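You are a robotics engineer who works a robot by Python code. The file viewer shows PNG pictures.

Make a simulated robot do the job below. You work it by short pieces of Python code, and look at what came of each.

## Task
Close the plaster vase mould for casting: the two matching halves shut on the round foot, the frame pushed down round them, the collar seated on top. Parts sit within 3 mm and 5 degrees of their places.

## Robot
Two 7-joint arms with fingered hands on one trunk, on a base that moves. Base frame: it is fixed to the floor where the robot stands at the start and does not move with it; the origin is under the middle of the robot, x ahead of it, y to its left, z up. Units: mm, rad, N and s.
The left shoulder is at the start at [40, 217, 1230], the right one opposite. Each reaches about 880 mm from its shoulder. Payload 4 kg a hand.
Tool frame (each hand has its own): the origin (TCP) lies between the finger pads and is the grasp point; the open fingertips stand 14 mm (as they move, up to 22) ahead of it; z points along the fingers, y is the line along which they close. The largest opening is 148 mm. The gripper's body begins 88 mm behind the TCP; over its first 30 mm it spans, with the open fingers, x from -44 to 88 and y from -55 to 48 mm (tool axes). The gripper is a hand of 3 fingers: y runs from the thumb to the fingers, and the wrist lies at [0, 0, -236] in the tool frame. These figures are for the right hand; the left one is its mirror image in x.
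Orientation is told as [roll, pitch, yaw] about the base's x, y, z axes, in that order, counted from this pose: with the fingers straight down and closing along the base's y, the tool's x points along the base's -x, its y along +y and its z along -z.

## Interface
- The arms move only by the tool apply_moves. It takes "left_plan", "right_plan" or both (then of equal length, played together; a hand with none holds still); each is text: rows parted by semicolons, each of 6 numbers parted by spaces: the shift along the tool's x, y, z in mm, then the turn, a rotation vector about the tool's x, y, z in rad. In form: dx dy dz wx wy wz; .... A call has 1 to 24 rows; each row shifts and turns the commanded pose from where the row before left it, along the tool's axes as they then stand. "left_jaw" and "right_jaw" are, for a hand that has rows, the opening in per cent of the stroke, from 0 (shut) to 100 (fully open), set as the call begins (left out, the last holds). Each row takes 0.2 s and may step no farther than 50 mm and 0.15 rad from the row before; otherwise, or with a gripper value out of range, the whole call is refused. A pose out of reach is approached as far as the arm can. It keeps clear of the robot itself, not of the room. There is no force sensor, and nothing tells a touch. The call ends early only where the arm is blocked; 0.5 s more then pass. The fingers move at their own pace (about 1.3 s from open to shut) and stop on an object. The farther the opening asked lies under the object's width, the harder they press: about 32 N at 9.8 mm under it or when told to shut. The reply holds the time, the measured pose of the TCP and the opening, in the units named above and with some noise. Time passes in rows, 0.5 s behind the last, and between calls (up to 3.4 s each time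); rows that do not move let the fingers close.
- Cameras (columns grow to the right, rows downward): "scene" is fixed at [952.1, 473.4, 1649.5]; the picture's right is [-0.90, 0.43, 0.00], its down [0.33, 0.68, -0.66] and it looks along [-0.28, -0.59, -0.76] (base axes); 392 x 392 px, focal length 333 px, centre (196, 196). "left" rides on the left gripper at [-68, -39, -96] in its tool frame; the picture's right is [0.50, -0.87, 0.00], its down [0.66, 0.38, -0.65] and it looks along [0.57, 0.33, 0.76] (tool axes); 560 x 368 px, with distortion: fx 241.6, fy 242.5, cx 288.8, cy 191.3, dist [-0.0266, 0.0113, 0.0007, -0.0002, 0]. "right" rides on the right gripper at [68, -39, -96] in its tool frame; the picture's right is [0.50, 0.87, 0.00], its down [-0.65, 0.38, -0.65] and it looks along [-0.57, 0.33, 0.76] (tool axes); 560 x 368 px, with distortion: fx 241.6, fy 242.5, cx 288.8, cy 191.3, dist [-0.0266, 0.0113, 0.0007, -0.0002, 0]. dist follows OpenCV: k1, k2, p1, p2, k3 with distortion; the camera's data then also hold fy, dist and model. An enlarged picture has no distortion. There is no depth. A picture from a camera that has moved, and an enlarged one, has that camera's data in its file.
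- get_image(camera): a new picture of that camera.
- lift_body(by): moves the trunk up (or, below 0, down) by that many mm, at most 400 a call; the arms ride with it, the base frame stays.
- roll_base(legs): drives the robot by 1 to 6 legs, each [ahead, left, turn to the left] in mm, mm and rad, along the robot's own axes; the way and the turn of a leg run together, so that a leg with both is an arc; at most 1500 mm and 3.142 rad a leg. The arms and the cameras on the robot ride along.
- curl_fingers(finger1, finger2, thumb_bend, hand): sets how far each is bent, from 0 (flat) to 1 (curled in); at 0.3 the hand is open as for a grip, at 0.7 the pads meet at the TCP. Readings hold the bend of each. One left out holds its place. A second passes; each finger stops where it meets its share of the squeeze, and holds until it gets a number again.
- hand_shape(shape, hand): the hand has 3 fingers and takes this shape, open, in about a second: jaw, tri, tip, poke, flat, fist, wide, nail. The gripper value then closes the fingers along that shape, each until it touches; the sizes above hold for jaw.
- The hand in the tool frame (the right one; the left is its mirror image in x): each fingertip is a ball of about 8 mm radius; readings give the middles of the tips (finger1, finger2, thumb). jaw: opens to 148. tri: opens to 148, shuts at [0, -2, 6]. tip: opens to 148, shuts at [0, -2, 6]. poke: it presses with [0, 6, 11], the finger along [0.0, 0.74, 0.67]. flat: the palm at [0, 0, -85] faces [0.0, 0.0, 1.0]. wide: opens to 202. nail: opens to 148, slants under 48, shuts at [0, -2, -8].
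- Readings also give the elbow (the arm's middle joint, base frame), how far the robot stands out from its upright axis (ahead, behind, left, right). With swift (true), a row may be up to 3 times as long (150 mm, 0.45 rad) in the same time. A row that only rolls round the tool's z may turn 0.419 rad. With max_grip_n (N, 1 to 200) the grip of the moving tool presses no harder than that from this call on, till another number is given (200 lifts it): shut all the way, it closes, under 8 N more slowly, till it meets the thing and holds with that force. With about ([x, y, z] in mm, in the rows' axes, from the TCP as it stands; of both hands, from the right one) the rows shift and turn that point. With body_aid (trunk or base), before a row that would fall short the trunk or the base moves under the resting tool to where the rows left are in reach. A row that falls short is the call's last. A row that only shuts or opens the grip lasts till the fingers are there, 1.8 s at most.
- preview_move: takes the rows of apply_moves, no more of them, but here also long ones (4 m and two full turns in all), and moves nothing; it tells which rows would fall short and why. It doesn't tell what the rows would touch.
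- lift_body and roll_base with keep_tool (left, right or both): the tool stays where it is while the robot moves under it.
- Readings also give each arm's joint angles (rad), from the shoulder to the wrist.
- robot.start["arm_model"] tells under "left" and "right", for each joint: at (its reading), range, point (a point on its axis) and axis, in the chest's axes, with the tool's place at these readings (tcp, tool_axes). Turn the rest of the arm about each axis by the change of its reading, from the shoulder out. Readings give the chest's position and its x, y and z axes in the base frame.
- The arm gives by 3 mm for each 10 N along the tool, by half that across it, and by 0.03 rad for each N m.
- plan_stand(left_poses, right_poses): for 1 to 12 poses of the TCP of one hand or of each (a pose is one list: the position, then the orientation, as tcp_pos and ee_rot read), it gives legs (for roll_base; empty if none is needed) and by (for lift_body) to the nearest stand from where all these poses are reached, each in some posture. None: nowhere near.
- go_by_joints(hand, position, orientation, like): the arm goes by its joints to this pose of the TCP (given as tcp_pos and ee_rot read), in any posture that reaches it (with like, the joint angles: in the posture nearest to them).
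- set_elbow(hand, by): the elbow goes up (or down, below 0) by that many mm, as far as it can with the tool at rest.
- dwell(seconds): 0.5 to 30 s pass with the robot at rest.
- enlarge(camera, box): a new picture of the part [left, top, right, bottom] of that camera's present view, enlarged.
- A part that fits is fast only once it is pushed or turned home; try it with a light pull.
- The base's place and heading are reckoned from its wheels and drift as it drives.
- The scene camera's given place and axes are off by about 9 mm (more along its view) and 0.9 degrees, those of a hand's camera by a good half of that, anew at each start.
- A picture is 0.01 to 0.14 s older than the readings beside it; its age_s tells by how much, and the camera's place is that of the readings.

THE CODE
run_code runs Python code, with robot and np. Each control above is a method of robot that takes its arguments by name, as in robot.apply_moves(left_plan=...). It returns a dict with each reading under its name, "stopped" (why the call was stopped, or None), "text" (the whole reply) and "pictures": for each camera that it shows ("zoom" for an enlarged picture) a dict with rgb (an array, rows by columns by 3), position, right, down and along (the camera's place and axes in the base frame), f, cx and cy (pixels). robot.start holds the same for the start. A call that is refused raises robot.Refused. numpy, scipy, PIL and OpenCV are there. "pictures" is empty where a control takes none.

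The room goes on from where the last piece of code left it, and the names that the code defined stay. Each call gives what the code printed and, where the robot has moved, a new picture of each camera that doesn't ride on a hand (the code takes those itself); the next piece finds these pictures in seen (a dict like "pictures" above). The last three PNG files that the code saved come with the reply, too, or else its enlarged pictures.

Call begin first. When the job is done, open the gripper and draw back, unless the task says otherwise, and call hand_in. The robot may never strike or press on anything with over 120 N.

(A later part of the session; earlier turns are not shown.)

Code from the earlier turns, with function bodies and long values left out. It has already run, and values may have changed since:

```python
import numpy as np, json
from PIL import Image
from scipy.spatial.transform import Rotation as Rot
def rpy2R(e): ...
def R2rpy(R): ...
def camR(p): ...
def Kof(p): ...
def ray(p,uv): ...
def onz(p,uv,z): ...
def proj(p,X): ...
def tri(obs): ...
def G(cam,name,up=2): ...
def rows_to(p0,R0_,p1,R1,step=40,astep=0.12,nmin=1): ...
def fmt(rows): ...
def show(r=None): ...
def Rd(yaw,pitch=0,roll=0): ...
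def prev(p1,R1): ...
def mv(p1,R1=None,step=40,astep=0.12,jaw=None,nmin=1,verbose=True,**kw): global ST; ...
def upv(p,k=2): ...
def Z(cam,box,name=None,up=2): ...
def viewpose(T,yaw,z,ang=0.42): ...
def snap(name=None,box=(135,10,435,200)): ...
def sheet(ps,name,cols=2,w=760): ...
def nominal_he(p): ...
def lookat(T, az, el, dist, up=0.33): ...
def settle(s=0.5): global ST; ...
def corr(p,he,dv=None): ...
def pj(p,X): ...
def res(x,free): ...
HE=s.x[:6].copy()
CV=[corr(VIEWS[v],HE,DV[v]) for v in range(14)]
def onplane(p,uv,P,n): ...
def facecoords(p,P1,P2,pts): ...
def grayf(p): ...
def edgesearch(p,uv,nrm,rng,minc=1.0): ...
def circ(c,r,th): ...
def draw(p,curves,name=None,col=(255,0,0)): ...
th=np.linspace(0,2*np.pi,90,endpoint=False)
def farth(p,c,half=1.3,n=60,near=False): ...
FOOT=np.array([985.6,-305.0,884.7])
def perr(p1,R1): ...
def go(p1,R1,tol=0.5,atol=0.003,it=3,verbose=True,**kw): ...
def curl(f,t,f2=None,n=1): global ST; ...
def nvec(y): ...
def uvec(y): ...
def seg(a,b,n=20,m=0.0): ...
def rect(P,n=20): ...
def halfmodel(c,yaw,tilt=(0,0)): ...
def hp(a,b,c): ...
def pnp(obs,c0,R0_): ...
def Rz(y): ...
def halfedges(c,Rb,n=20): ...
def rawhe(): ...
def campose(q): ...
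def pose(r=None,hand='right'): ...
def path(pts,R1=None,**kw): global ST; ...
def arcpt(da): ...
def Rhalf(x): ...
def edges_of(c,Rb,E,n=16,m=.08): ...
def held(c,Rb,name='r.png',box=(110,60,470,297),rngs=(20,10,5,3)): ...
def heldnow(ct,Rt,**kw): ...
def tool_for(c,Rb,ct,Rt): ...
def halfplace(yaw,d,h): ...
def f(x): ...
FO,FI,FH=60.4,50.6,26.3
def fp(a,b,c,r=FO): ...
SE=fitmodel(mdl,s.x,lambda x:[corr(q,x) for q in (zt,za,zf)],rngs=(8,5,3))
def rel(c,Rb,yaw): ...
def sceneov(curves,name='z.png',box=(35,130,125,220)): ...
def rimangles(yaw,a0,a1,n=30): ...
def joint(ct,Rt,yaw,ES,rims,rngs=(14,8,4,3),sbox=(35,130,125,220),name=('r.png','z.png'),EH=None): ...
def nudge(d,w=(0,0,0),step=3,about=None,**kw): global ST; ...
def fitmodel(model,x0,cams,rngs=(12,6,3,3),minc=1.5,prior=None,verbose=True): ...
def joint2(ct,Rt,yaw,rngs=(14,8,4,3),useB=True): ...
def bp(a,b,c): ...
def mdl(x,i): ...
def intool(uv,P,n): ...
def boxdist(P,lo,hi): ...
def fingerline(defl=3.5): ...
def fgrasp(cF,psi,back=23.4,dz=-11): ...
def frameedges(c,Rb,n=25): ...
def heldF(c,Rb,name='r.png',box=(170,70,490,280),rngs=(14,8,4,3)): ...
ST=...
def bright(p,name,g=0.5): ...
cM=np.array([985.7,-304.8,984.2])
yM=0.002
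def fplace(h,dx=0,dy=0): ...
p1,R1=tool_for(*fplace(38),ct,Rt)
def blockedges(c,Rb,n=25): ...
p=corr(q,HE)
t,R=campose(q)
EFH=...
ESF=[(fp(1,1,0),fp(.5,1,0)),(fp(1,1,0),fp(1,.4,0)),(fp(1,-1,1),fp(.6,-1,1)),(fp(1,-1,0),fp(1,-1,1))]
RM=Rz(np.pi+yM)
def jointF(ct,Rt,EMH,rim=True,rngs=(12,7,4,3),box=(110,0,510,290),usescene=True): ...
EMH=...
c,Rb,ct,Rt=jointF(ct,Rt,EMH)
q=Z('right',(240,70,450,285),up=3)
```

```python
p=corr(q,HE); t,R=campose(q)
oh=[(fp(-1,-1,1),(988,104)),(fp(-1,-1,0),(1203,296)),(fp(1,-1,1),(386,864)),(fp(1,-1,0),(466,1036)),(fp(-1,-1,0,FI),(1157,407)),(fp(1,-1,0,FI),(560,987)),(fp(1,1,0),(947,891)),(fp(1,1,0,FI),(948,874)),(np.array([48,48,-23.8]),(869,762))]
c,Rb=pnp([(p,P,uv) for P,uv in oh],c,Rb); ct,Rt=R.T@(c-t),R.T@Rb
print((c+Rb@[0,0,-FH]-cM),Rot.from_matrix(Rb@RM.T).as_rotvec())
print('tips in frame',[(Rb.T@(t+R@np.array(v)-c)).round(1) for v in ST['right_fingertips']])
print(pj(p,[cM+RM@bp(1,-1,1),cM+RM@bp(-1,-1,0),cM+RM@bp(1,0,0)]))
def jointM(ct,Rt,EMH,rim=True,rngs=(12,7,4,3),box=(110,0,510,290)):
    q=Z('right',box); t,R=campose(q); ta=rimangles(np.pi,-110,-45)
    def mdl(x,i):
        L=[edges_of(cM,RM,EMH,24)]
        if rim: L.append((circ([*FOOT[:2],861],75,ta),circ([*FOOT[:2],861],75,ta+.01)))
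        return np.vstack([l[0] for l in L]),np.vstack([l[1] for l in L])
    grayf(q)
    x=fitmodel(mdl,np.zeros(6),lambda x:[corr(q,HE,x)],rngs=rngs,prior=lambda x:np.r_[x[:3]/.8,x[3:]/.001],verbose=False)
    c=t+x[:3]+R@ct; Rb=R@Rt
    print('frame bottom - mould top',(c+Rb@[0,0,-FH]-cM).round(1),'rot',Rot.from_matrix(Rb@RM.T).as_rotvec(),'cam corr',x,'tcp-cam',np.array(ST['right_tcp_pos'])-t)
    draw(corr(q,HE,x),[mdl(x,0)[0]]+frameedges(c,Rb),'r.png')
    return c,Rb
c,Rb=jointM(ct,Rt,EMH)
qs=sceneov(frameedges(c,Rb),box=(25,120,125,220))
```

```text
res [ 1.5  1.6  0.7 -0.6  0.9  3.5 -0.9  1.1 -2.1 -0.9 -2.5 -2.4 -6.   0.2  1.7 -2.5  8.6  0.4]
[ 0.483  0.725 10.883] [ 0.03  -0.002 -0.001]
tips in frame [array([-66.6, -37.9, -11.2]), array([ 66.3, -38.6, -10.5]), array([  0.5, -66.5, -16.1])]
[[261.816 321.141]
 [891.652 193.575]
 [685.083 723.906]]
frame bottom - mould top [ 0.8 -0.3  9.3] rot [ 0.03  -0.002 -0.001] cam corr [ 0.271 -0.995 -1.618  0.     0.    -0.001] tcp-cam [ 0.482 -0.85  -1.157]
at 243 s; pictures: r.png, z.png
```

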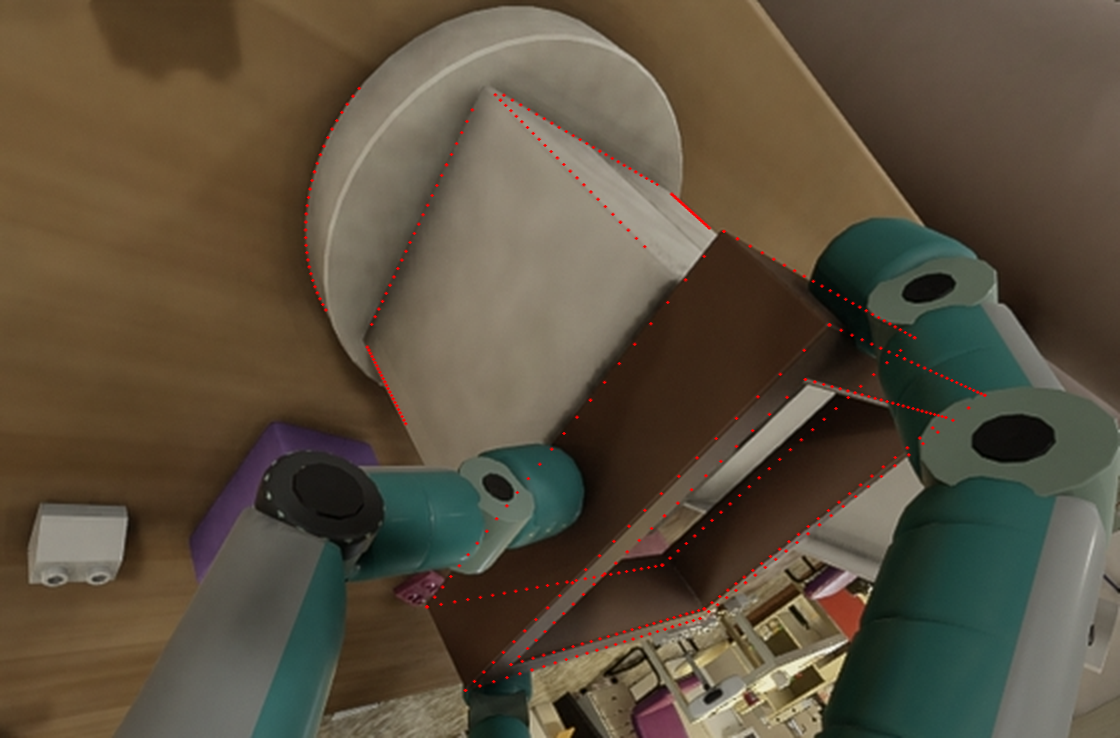

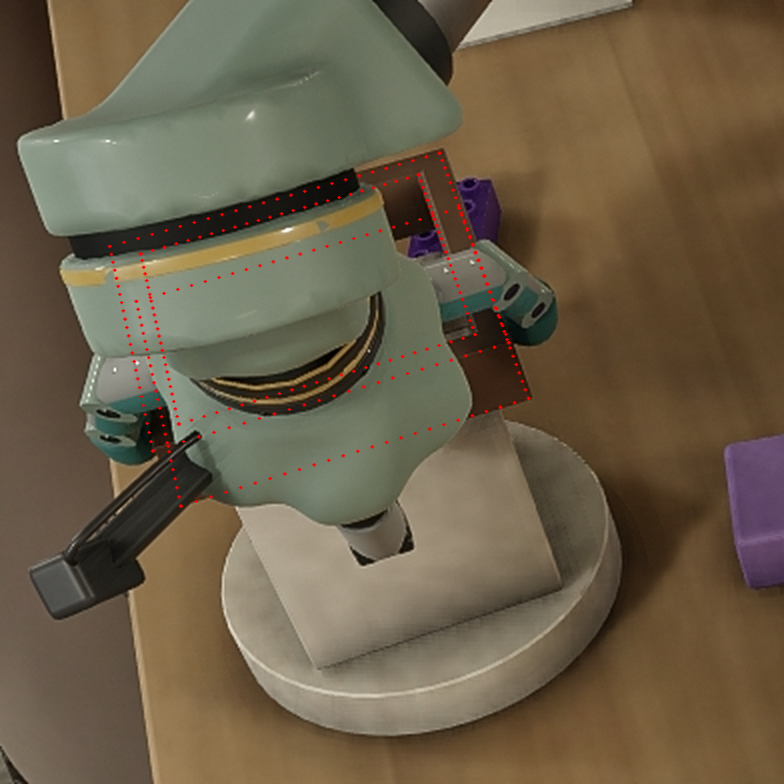

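```python
nudge([-.6,.3,-5.5],w=(-.024,0,0),about=c+[0,0,-FH],step=2)
c,Rb=jointM(ct,Rt,EMH)
qs=sceneov(frameedges(c,Rb),box=(25,120,125,220))
```

```text
moved [-0.582  0.071 -7.726] asked [-0.6    0.385 -7.26 ] rot [-0.026 -0.003 -0.001]
frame bottom - mould top [ 0.2 -0.   3.2] rot [ 0.003 -0.005 -0.002] cam corr [ 0.347 -0.756 -1.867  0.001  0.    -0.001] tcp-cam [0.163 0.778 0.769]
at 244 s; pictures: scene, r.png, z.png
```

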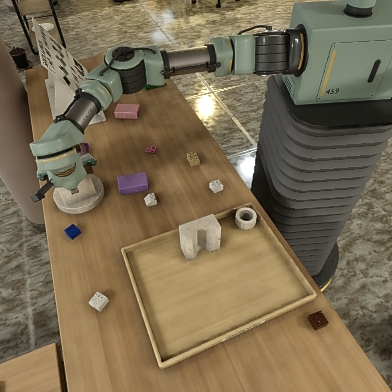

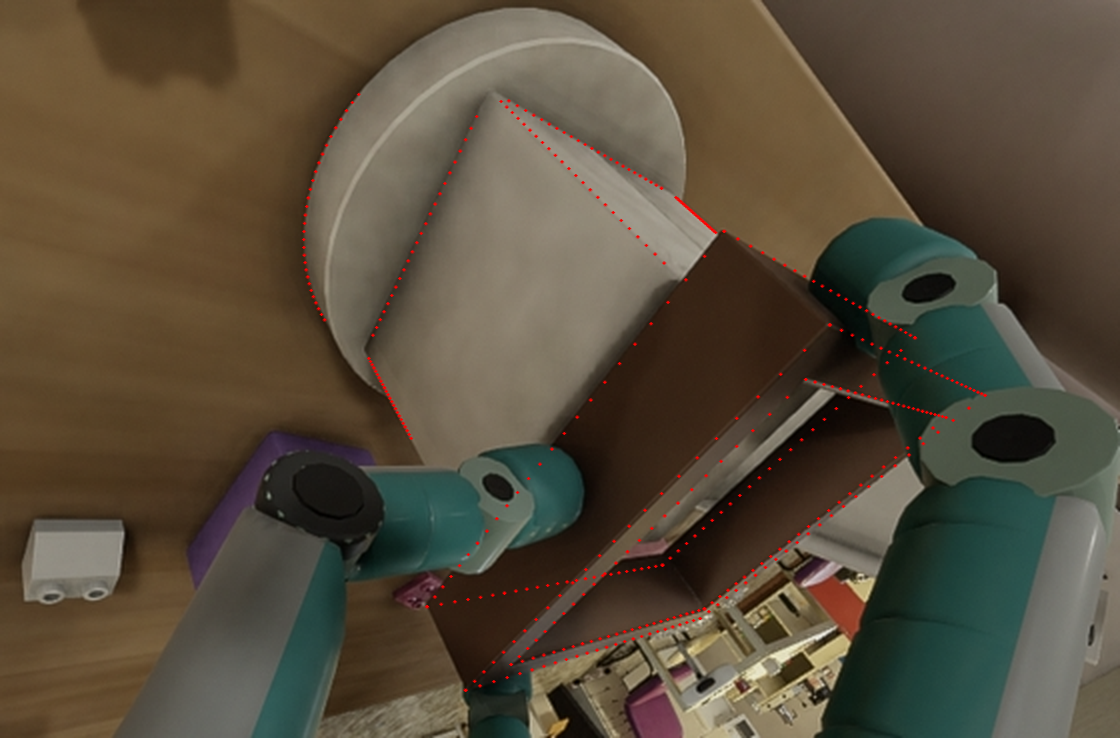

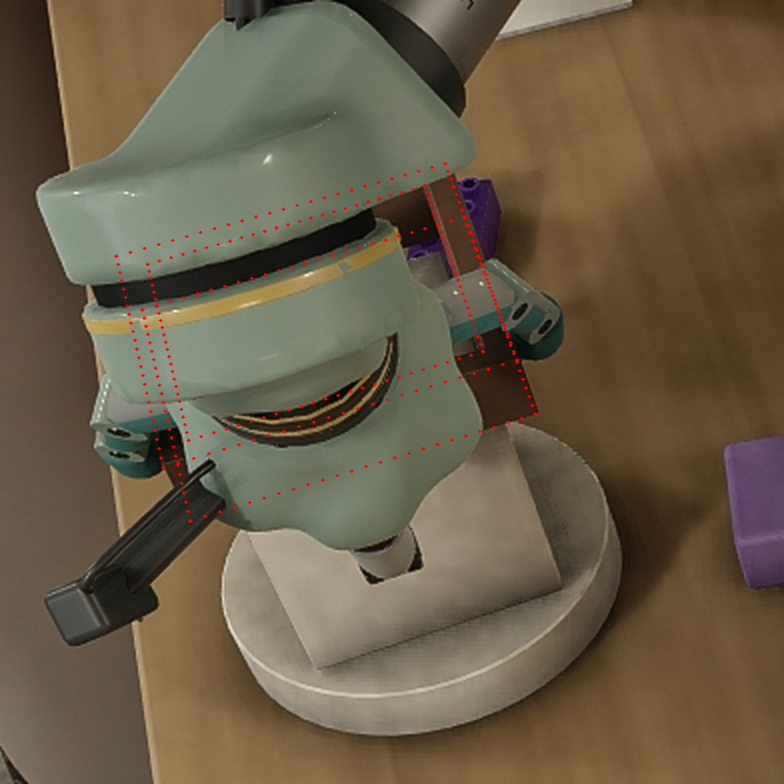

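```python
nudge([0,0,-10],step=1.5)
c,Rb=jointM(ct,Rt,EMH); print(ST['right_fingertips'])
qs=sceneov(frameedges(c,Rb),box=(25,120,125,220))
```

```text
moved [-1.045  1.221 -9.179] asked [  0.   0. -10.] rot [0.    0.001 0.   ]
frame bottom - mould top [ 0.7  0.1 -5.2] rot [ 0.004 -0.004 -0.002] cam corr [ 1.904 -1.888 -1.039  0.     0.    -0.   ] tcp-cam [ 1.208 -1.543  0.748]
[[66.1, 36.6, 4.9], [-66.8, 35.8, 4.0], [-0.8, 9.3, -5.6]]
at 247 s; pictures: scene, r.png, z.png
```

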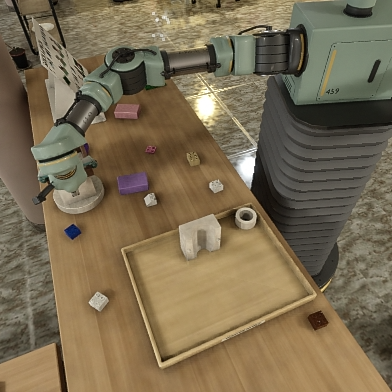

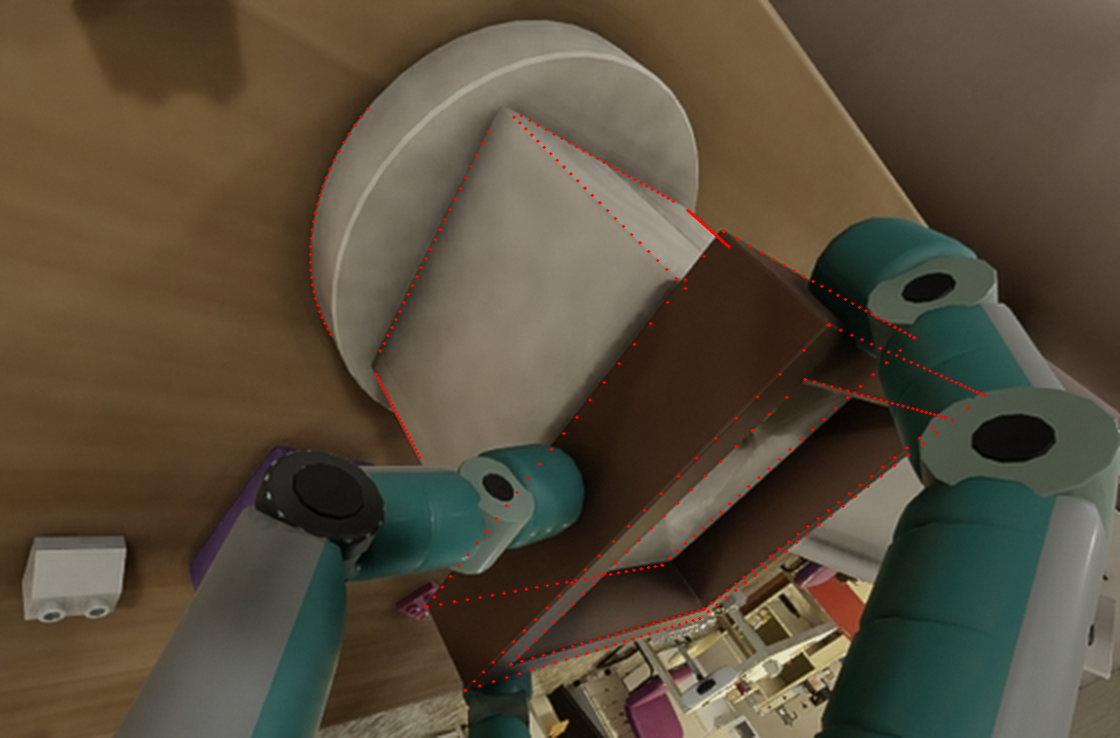

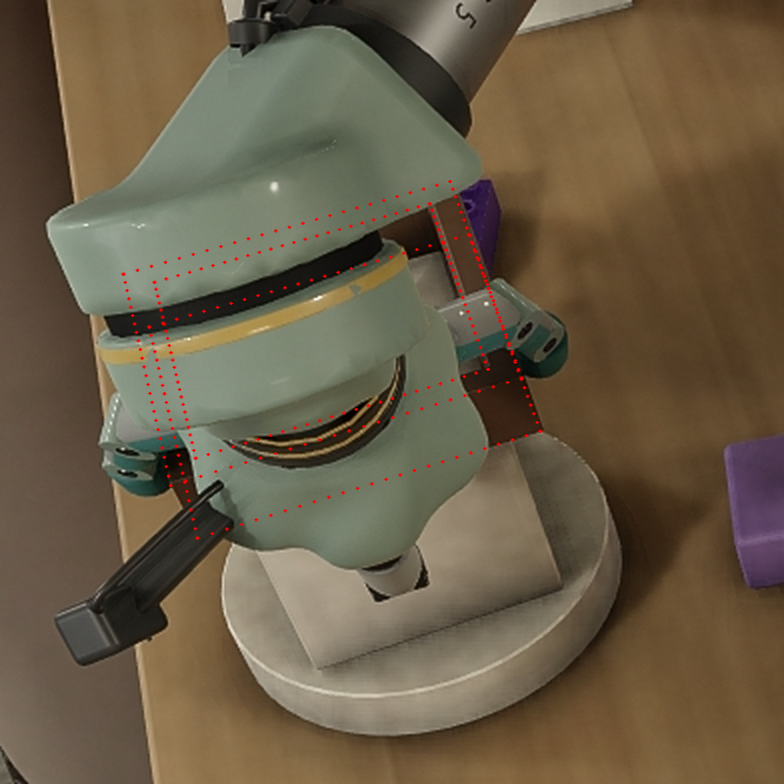

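```python
nudge([-.4,0,-25],step=2.5)
EMH2=[(bp(1,-1,.7),bp(1,-1,1)),(bp(-1,-1,1),bp(1,-1,1)),(bp(-1,-1,1),bp(-1,.6,1)),(bp(-1,-1,0.4),bp(-1,-1,1))]
c,Rb=jointM(ct,Rt,EMH2); print(ST['right_fingertips'])
qs=sceneov(frameedges(c,Rb),box=(25,120,125,220))
```

```text
moved [ -0.244  -1.999 -24.638] asked [ -0.4   0.  -25. ] rot [-0.001 -0.001  0.001]
frame bottom - mould top [  0.4   0.9 -28.6] rot [ 0.003 -0.006 -0.001] cam corr [ 1.758  0.975  0.139  0.001 -0.     0.001] tcp-cam [ 1.452  1.056 -1.914]
[[66.1, 36.6, 4.9], [-66.8, 35.8, 4.0], [-0.8, 9.3, -5.6]]
at 250 s; pictures: scene, r.png, z.png
```

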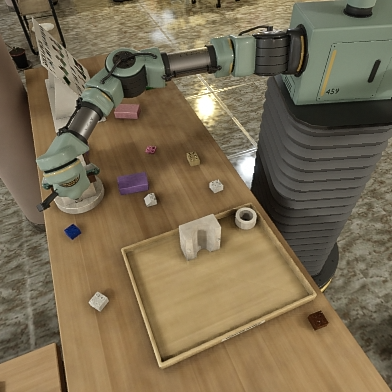

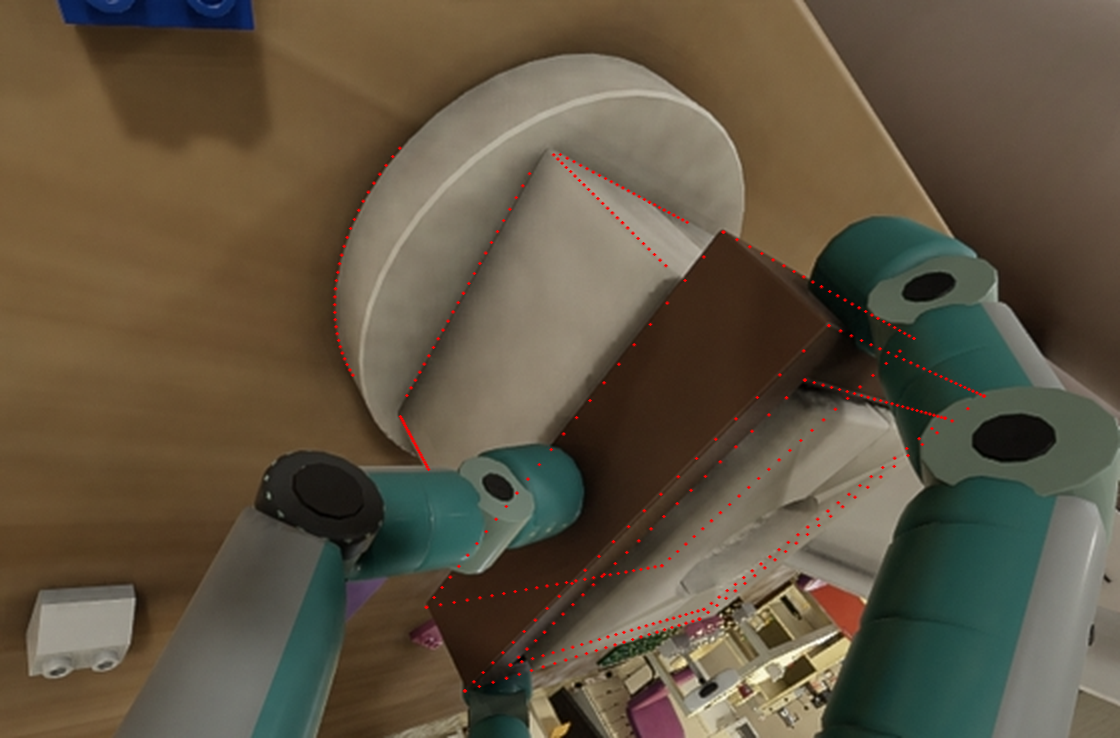

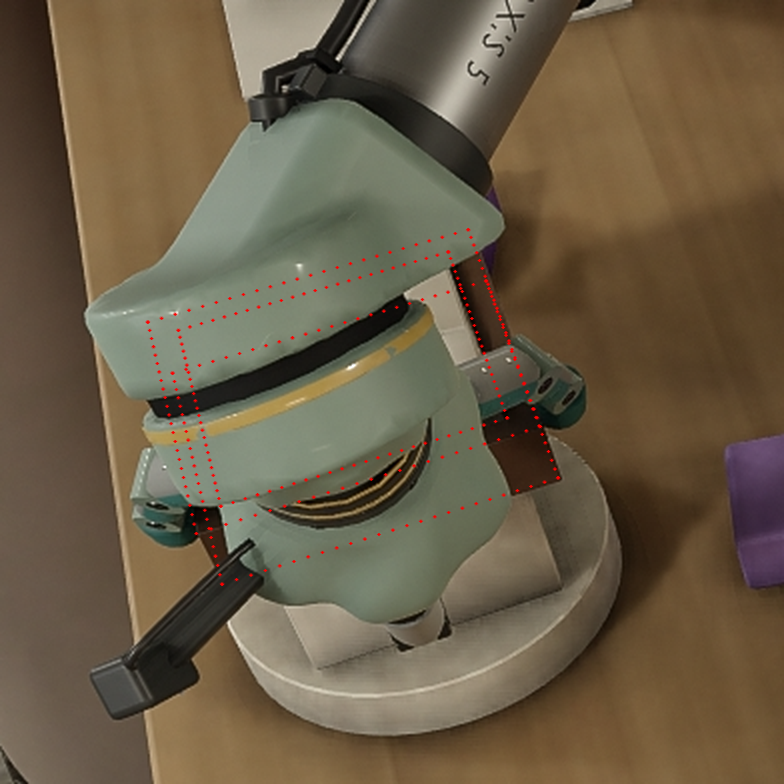

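```python
nudge([-.3,-.6,-35],step=3)
EMH2=[(bp(-1,-1,1),bp(.2,-1,1)),(bp(-1,-1,1),bp(-1,0,1)),(bp(-1,-1,0.75),bp(-1,-1,1)),(bp(-1,-1,0.05),bp(-1,-1,.2)),(bp(-1,-1,0),bp(1,-1,0))]
c,Rb=jointM(ct,Rt,EMH2,box=(110,40,530,368)); print(ST['right_fingertips'])
qs=sceneov(frameedges(c,Rb),box=(25,130,125,230))
```

```text
moved [ -0.173   1.131 -34.022] asked [ -0.3  -0.6 -35. ] rot [-0.003  0.001 -0.001]
frame bottom - mould top [ -1.1  -0.2 -64.4] rot [ 0.    -0.005 -0.002] cam corr [ 0.56  -1.307 -1.812 -0.    -0.002  0.001] tcp-cam [ 1.425 -0.075 -0.592]
[[65.9, 35.7, 4.4], [-66.5, 34.9, 4.0], [-0.8, 9.3, -5.6]]
at 253 s; pictures: scene, r.png, z.png
```

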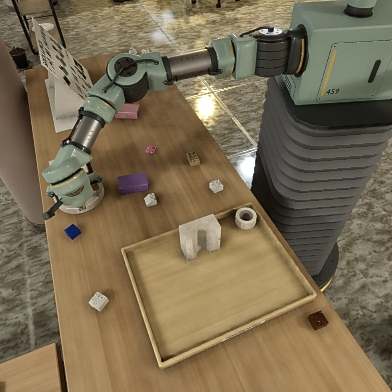

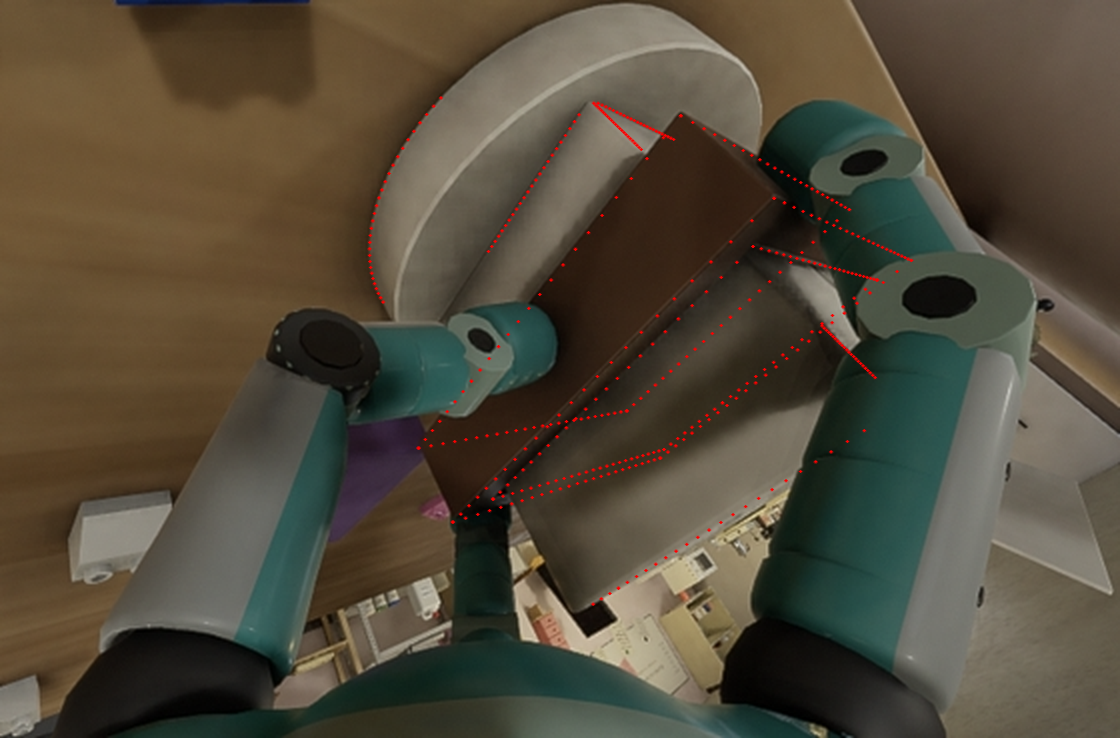

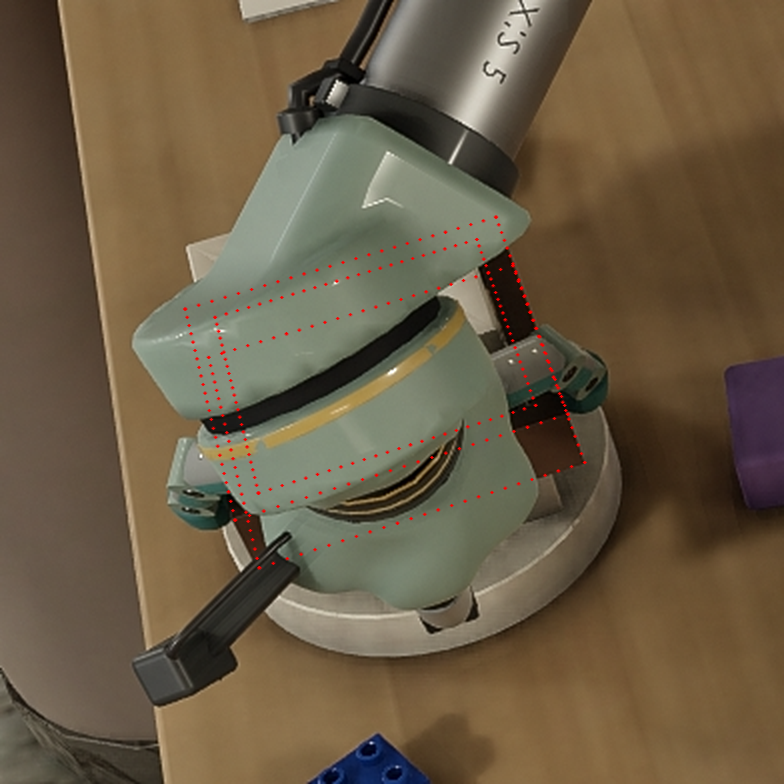

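```python
nudge([.5,0,-29],step=3)
EMH2=[(bp(1,-1,0),bp(1,-1,.45)),(bp(0,-1,0),bp(1,-1,0))]
c,Rb=jointM(ct,Rt,EMH2,box=(110,40,530,368)); print(ST['right_fingertips'])
qs=sceneov(frameedges(c,Rb),box=(25,130,125,230))
```

```text
moved [ -0.249  -1.627 -30.302] asked [  0.5   0.  -29. ] rot [ 0.001 -0.     0.003]
frame bottom - mould top [  0.4   0.1 -93.1] rot [ 0.002 -0.005  0.   ] cam corr [ 2.09   0.583 -0.122  0.     0.     0.   ] tcp-cam [ 0.174  0.952 -0.59 ]
[[65.4, 37.2, 5.1], [-66.5, 34.9, 4.0], [-0.8, 9.3, -5.6]]
at 256 s; pictures: scene, r.png, z.png
```

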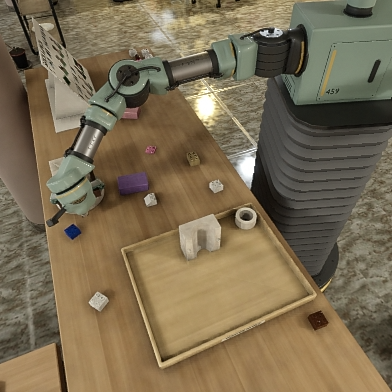

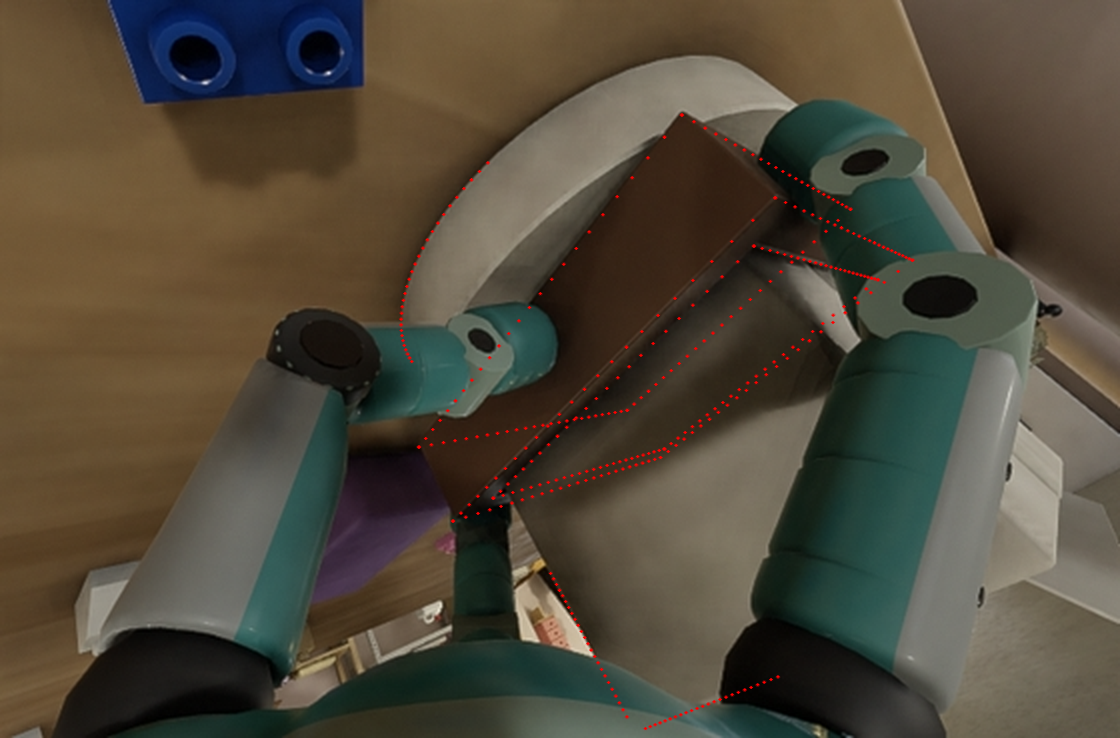

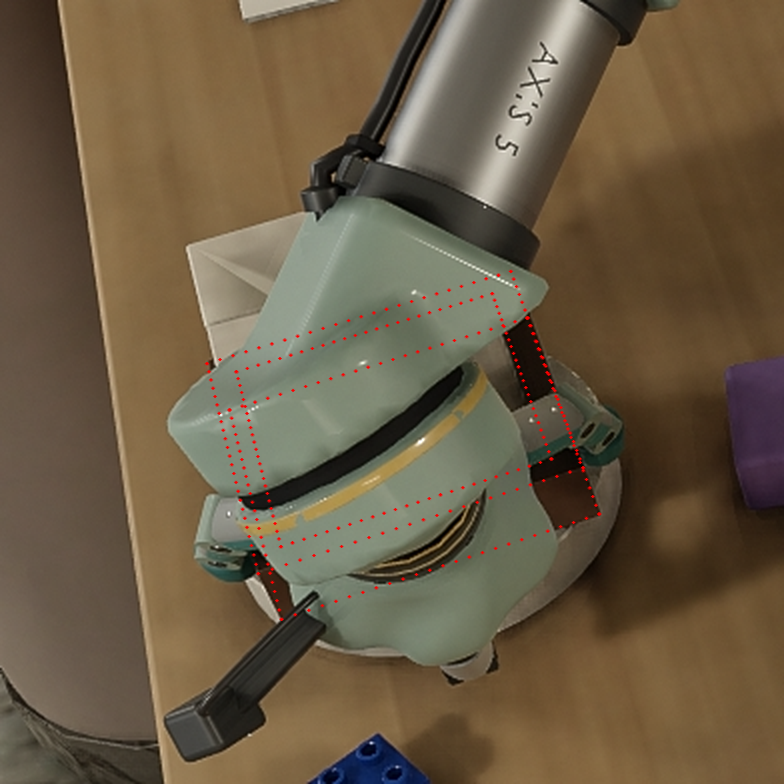

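```python
nudge([0,0,-7],step=1.2)
c,Rb=jointM(ct,Rt,EMH2,box=(110,40,530,368)); print(ST['right_fingertips'])
Z('right',(240,60,400,200),'r2.png');
```

```text
moved [ 0.935  1.344 -6.063] asked [ 0.  0. -7.] rot [-0.002  0.002 -0.003]
frame bottom - mould top [ -0.3   0.  -98.7] rot [-0.001 -0.003 -0.002] cam corr [ 0.688 -0.805  0.16   0.    -0.     0.   ] tcp-cam [ 0.438 -1.291  0.873]
[[66.0, 37.0, 3.5], [-67.9, 36.4, 4.1], [-0.2, 10.9, -6.9]]
at 257 s; pictures: scene, r.png, r2.png
```

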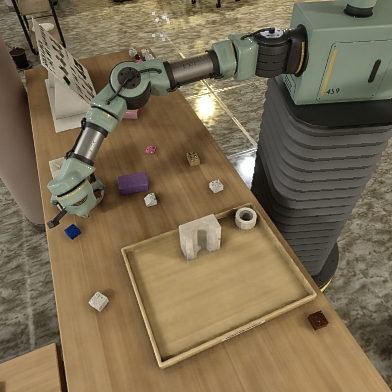

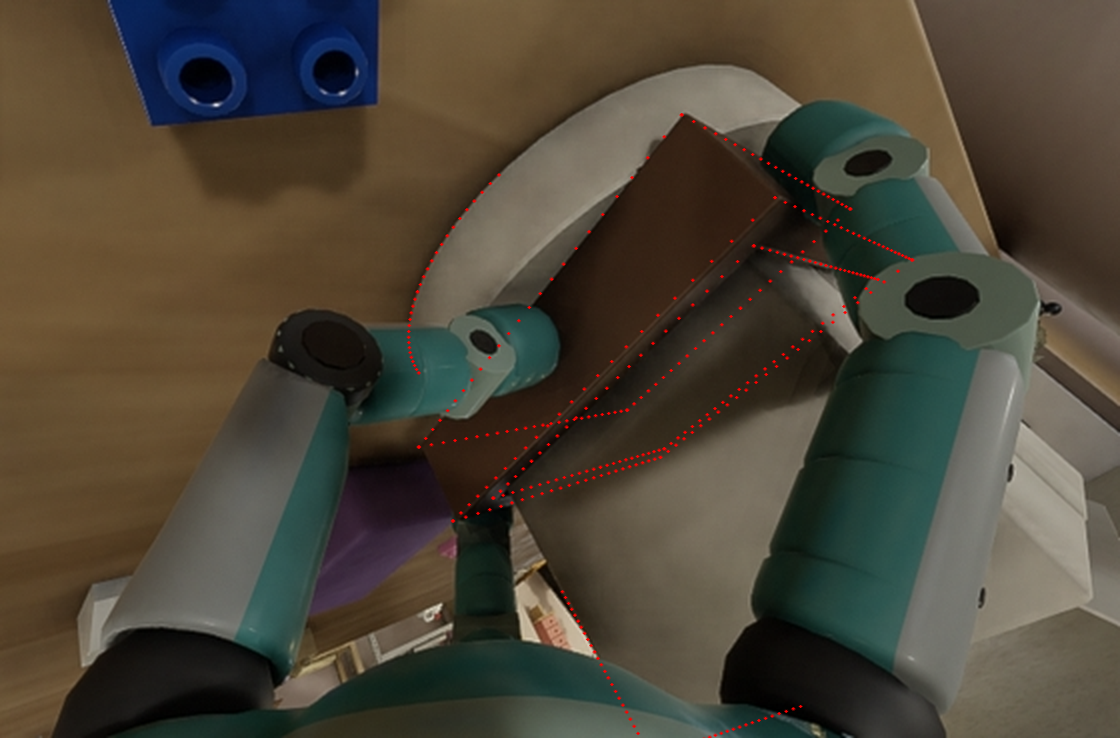

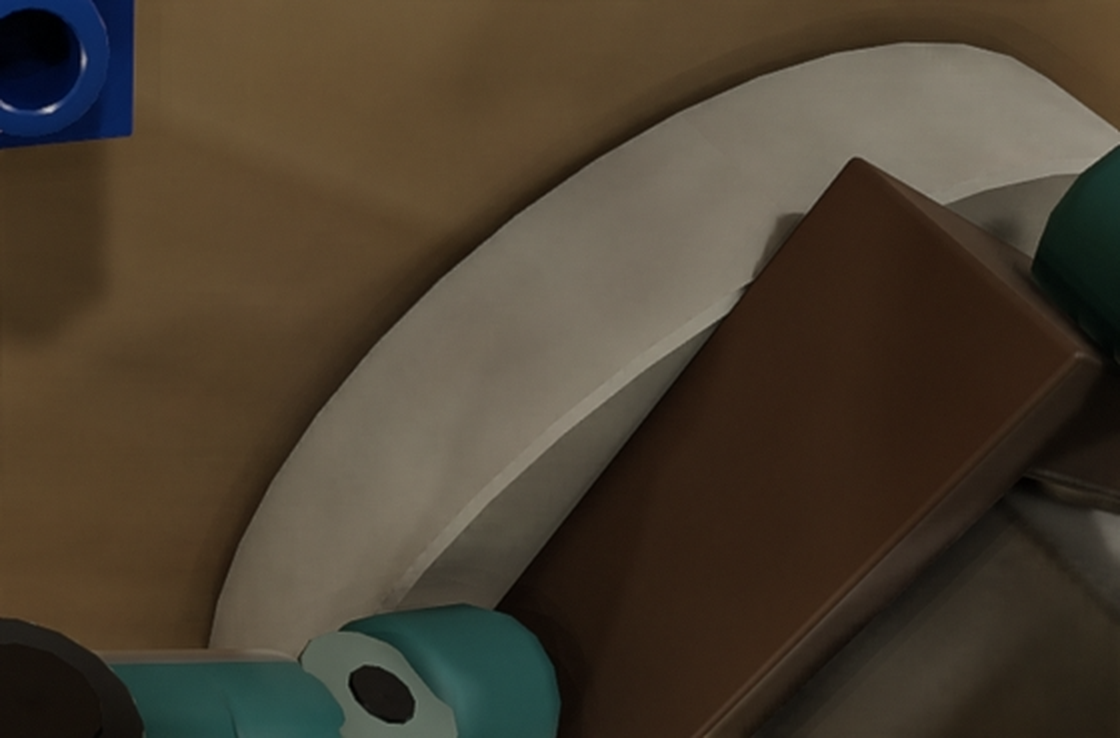

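```python
curl(.26,.812)
t,R=pose()
mv(t+[0,25,8],R,step=5)
mv(t+[0,45,150],R,step=20); settle()
curl(.3,.3,n=2)
mv([880,-250,1080],Rd(1.6),astep=.14)
mv([860,-290,1080],Rd(0.2),astep=.14)
mv(*lookat(FOOT+[0,0,40],0.05,1.0,290),astep=.14); settle(); v=snap('r.png')
qs=sceneov(frameedges(FOOT+[0,0,1.2+FH],RM)[:1],box=(35,130,125,220))
```

```text
bend [0.27, 0.27, 0.8] tips [[75.0, 41.6, 3.2], [-75.8, 40.6, 2.0], [-0.3, 8.6, -3.3]] stop None
t 261.0 pos [988.1, -207.9, 893.0] rot [0.54, 0.003, -3.14] w 67.8 q [1.566, 1.349, -2.173, 0.944, -2.135, 1.766, -1.281] el [773.1, -237.0, 1218.5] stop None
t 263.1 pos [987.4, -187.1, 1033.5] rot [0.538, 0.003, -3.138] w 67.8 q [2.063, 1.395, -2.208, 1.038, -2.693, 2.382, -1.682] el [773.8, -255.4, 1259.7] stop None
bend [0.3, 0.3, 0.3] tips [[71.2, 41.6, 6.2], [-71.2, 40.7, 5.1], [0.0, -82.0, 6.3]] stop None
t 268.0 pos [954.4, -204.3, 1049.2] rot [0.377, 0.088, 2.657] w 127.4 q [2.546, 1.545, -2.452, 1.164, -2.902, 2.667, -1.415] el [762.0, -304.0, 1243.7] stop None
t 268.7 pos [955.2, -205.9, 1047.2] rot [0.38, 0.088, 2.647] w 127.4 q [2.543, 1.545, -2.452, 1.155, -2.901, 2.667, -1.414] el [762.0, -304.0, 1243.7] stop None
t 269.3 pos [954.9, -205.8, 1046.7] rot [0.389, 0.088, 2.679] w 127.4 q [2.538, 1.541, -2.456, 1.164, -2.901, 2.663, -1.435] el [763.4, -303.1, 1242.6] stop None
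at 270 s; pictures: scene, r.png, z.png
```

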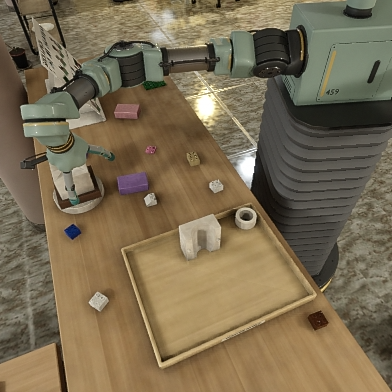

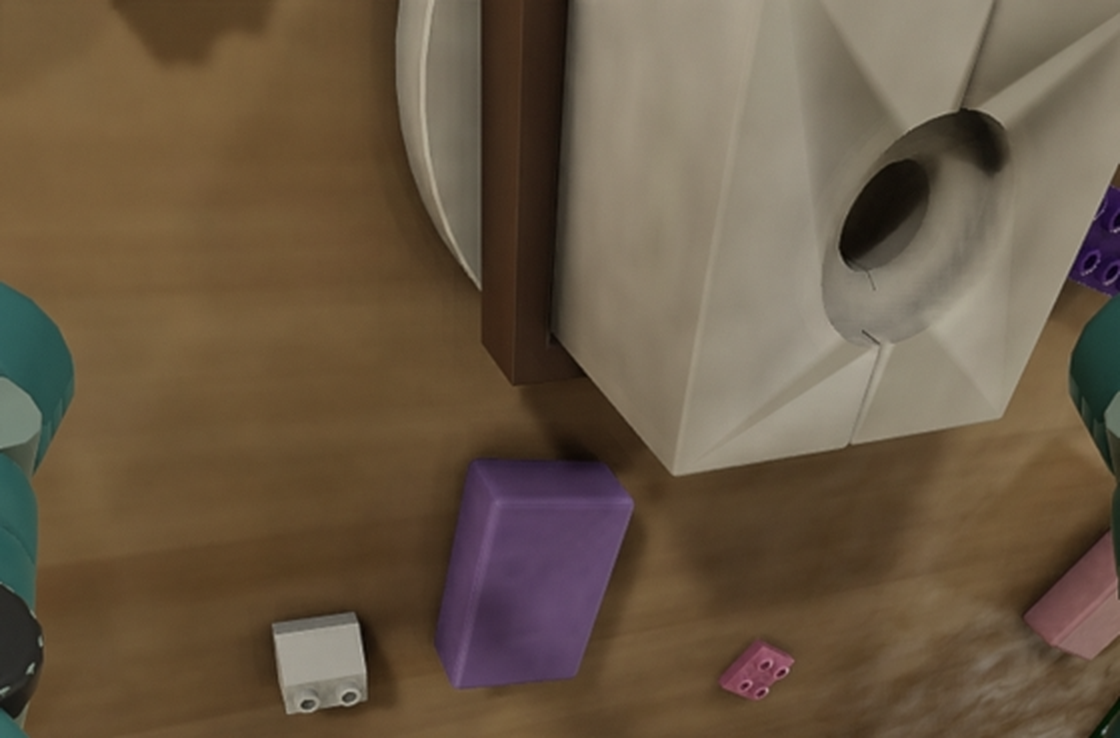

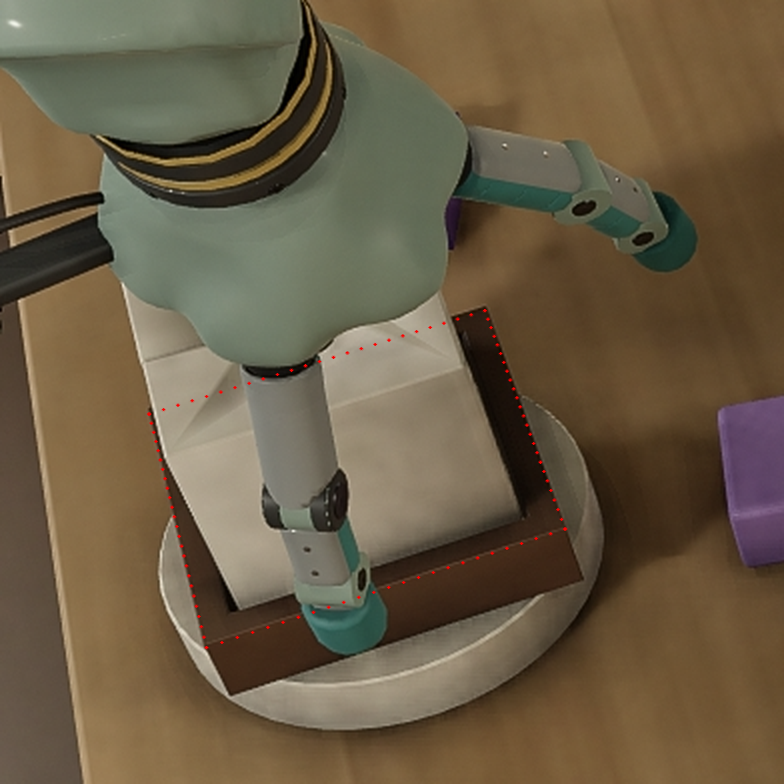

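```python
class Short(Exception): pass
def mv(p1,R1=None,step=40,astep=0.12,jaw=None,nmin=1,verbose=True,**kw):
    global ST
    p0,Rc=pose(); R1=Rc if R1 is None else R1
    rows=rows_to(p0,Rc,np.array(p1,float),R1,step,astep,nmin)
    for i in range(0,len(rows),24):
        a=dict(right_plan=fmt(rows[i:i+24]),**kw)
        if jaw is not None: a['right_jaw']=jaw
        ST=robot.apply_moves(**a)
        if ST['stopped']: show(); raise Short(ST['stopped'])
    if verbose: show()
    e=np.array(ST['right_tcp_pos'])-p1; w=Rot.from_matrix(rpy2R(ST['right_ee_rot'])@R1.T).magnitude()
    if np.linalg.norm(e)>9 or w>.05: print(ST['text'][:400]); raise Short('fell short %s %s'%(e,w))
    return ST
ST=robot.set_elbow(hand='right',by=60); show(); print(ST['text'][:300])
prev([880,-150,1080],Rd(1.8))
```

```text
t 270.3 pos [954.9, -205.8, 1046.8] rot [0.389, 0.088, 2.68] w 127.4 q [2.538, 1.541, -2.456, 1.164, -2.901, 2.663, -1.435] el [763.4, -303.1, 1242.6] stop None
time_s: 270.3
left_tcp_pos: [253.7, 339.1, 1149.4]
left_ee_rot: [0.004, 0.001, 1.218]
left_grip_width: 147.5
left_shape: jaw
left_bend: [0.3, 0.3, 0.3]
left_fingertips: [[-71.2, 41.3, 5.9], [70.8, 41.4, 6.2], [-0.4, -82.5, 6.4]]
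left_joint angles: [1.888, 0.487, -1.559, 1.616, -2.014, 2.124, -1.148]
right hand would fall short: row 1, 2, 3, 4 (row 1: joint 3, 5 at its end (1 is at the shoulder); short by 19.0 mm and 0.175 rad; another posture of the arm reaches the last pose; with body_aid the robot looks for a place from which the rows are in reach)
right fingertips at the last pose, as now bent (base frame): [[856.0, -227.0, 1074.0], [824.0, -89.0, 1073.0], [960.0, -130.0, 1074.0]]
at 270 s; pictures: scene
```

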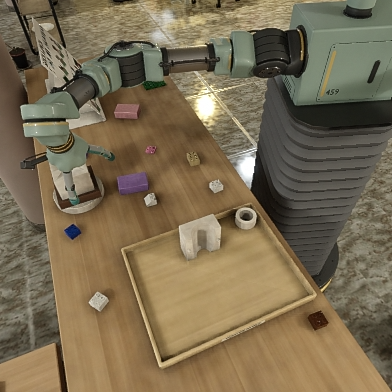

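```python
print(ST['trunk travel left (down, up)'])
ST=robot.lift_body(by=80); show()
ST=robot.go_by_joints(hand='right',position=[860,-110,1170],orientation=[0,0,2.0],like=[1.35,1.6,-1.15,1.55,-2.25,2.25,-0.2]); show()
ST=robot.lift_body(by=-60); show(); print(ST['trunk travel left (down, up)'],ST['robot x, y, heading'])
qs=sceneov(frameedges(FOOT+[0,0,1.2+FH],RM)[:1]+blockedges(cM,RM)[:1],box=(35,130,125,220))
```

```text
[-403.0, 103.0]
t 272.0 pos [953.8, -206.2, 1127.3] rot [0.392, 0.089, 2.68] w 127.4 q [2.653, 1.534, -2.581, 1.164, -2.882, 2.651, -1.422] el [764.0, -302.1, 1322.3] stop None
t 275.5 pos [859.4, -112.0, 1170.3] rot [0.001, 0.001, 1.998] w 127.4 q [1.518, 1.71, -1.237, 1.742, -2.384, 2.34, -0.038] el [745.8, -358.3, 1332.6] stop None
t 276.9 pos [857.3, -112.3, 1112.5] rot [0.001, 0.001, 1.998] w 127.4 q [1.501, 1.716, -1.236, 1.747, -2.361, 2.311, -0.016] el [744.9, -361.0, 1280.3] stop None
[-433.0, 72.0] [193.7, -172.5, 1.216]
at 277 s; pictures: scene, z.png
```

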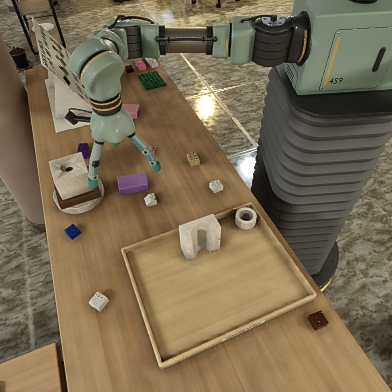

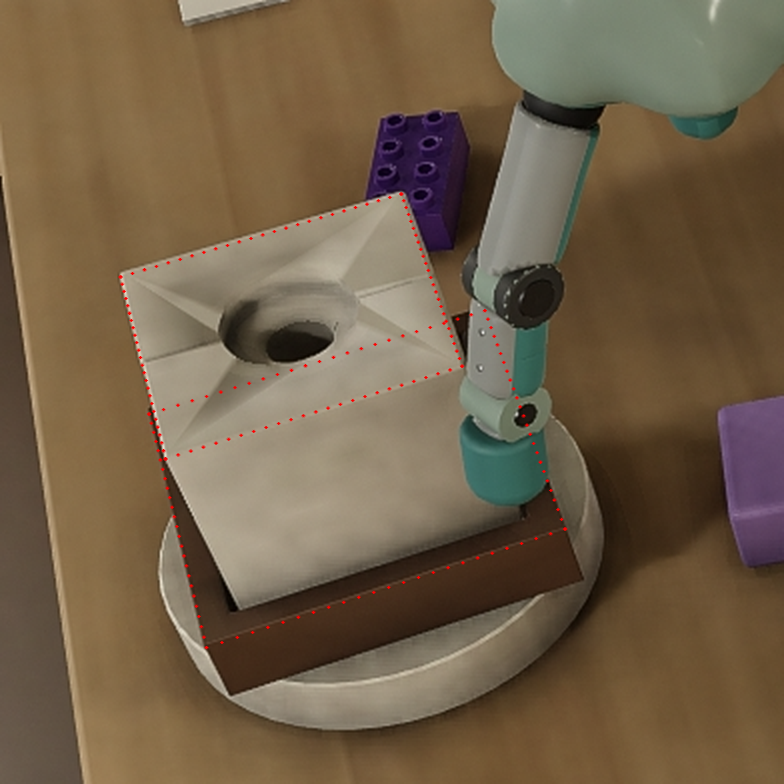

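```python
c0,_=tri([(CV[0],(895,213)),(CV[8],(506,696)),(CV[9],(828,579))]); print(c0,_)
cams=[CV[0],CV[8],CV[9]]
xi=fitmodel(lambda x,i:(circ(x[:3],x[3],th),circ(x[:3],x[3],th+.01)),np.r_[c0,17],cams,rngs=(12,6,3))
ths=[farth(p,c0,1.4) for p in cams]
xo=fitmodel(lambda x,i:(circ(xi[:3],x[0],ths[i]),circ(xi[:3],x[0],ths[i]+.01)),[25],cams,rngs=(12,6,3))
zc=corr(Z('scene',[226,196,266,236]),SE)
draw(zc,[circ(xi[:3],xi[3],th),circ(xi[:3],xo[0],th),circ([*xi[:2],866],xo[0],th),circ([*xi[:2],873.5],xo[0],th)],'z.png')
p1,R1=lookat([*xi[:2],880],-1.75,1.15,230); print(p1,R2rpy(R1),p1-236*R1[:,2])
mv([700,150,1100],Rd(3.3),astep=.14)
prev(p1,R1)
```

```text
[574.088  15.9   898.483] [0.2, 0.3, 0.4]
fit [575.144  16.406 900.216  19.713] n 270 med 0.31
fit [28.841] n 152 med 0.28
[590.487 101.91  959.266] [ 0.448 -0.646 -2.425] [ 619.73   263.102 1129.142]
t 280.3 pos [703.2, 151.3, 1099.5] rot [0.001, -0.001, -2.988] w 127.4 q [1.548, 1.035, -1.302, 1.735, -2.379, 2.288, -0.639] el [765.4, -115.8, 1267.9] stop None
every row is in reach
right fingertips at the last pose, as now bent (base frame): [[664.0, 115.0, 925.0], [579.0, 40.0, 1010.0], [524.0, 139.0, 925.0]]
at 280 s; pictures: scene, z.png
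```

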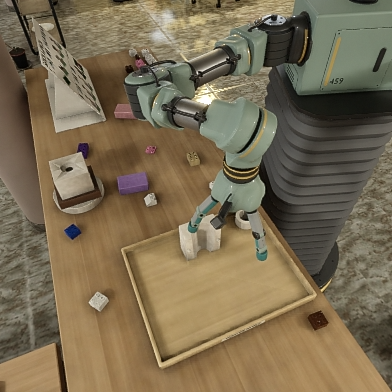

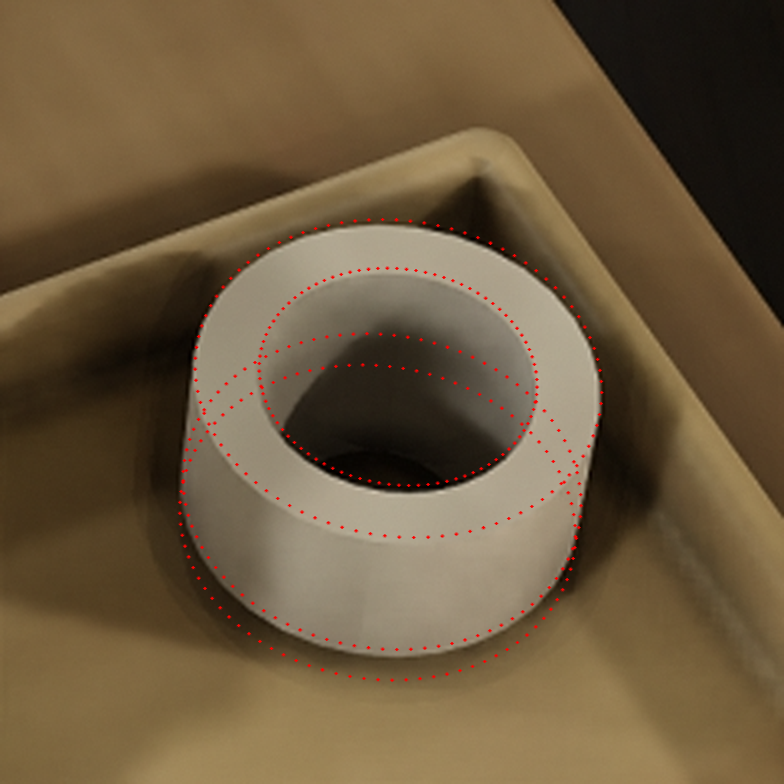

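```python
mv(p1+[0,20,70],R1,astep=.12)
mv(p1+[0,0,-10],R1,step=15); settle()
v=snap(); z=Z('right',[225,60,355,160]); bright(z,'z.png',.7); zl=corr(z,HE)
Image.fromarray(v['rgb']).save('r.png')
```

```text
t 283.3 pos [588.7, 122.7, 1027.0] rot [0.447, -0.642, -2.419] w 127.4 q [1.607, 0.618, -1.852, 1.395, -2.11, 2.566, -1.47] el [694.2, 19.9, 1267.8] stop None
t 285.0 pos [590.8, 100.8, 950.1] rot [0.451, -0.646, -2.43] w 127.4 q [1.424, 0.648, -1.796, 1.405, -2.122, 2.403, -1.353] el [700.0, 3.7, 1213.2] stop None
at 285 s; pictures: scene, z.png, r.png
```

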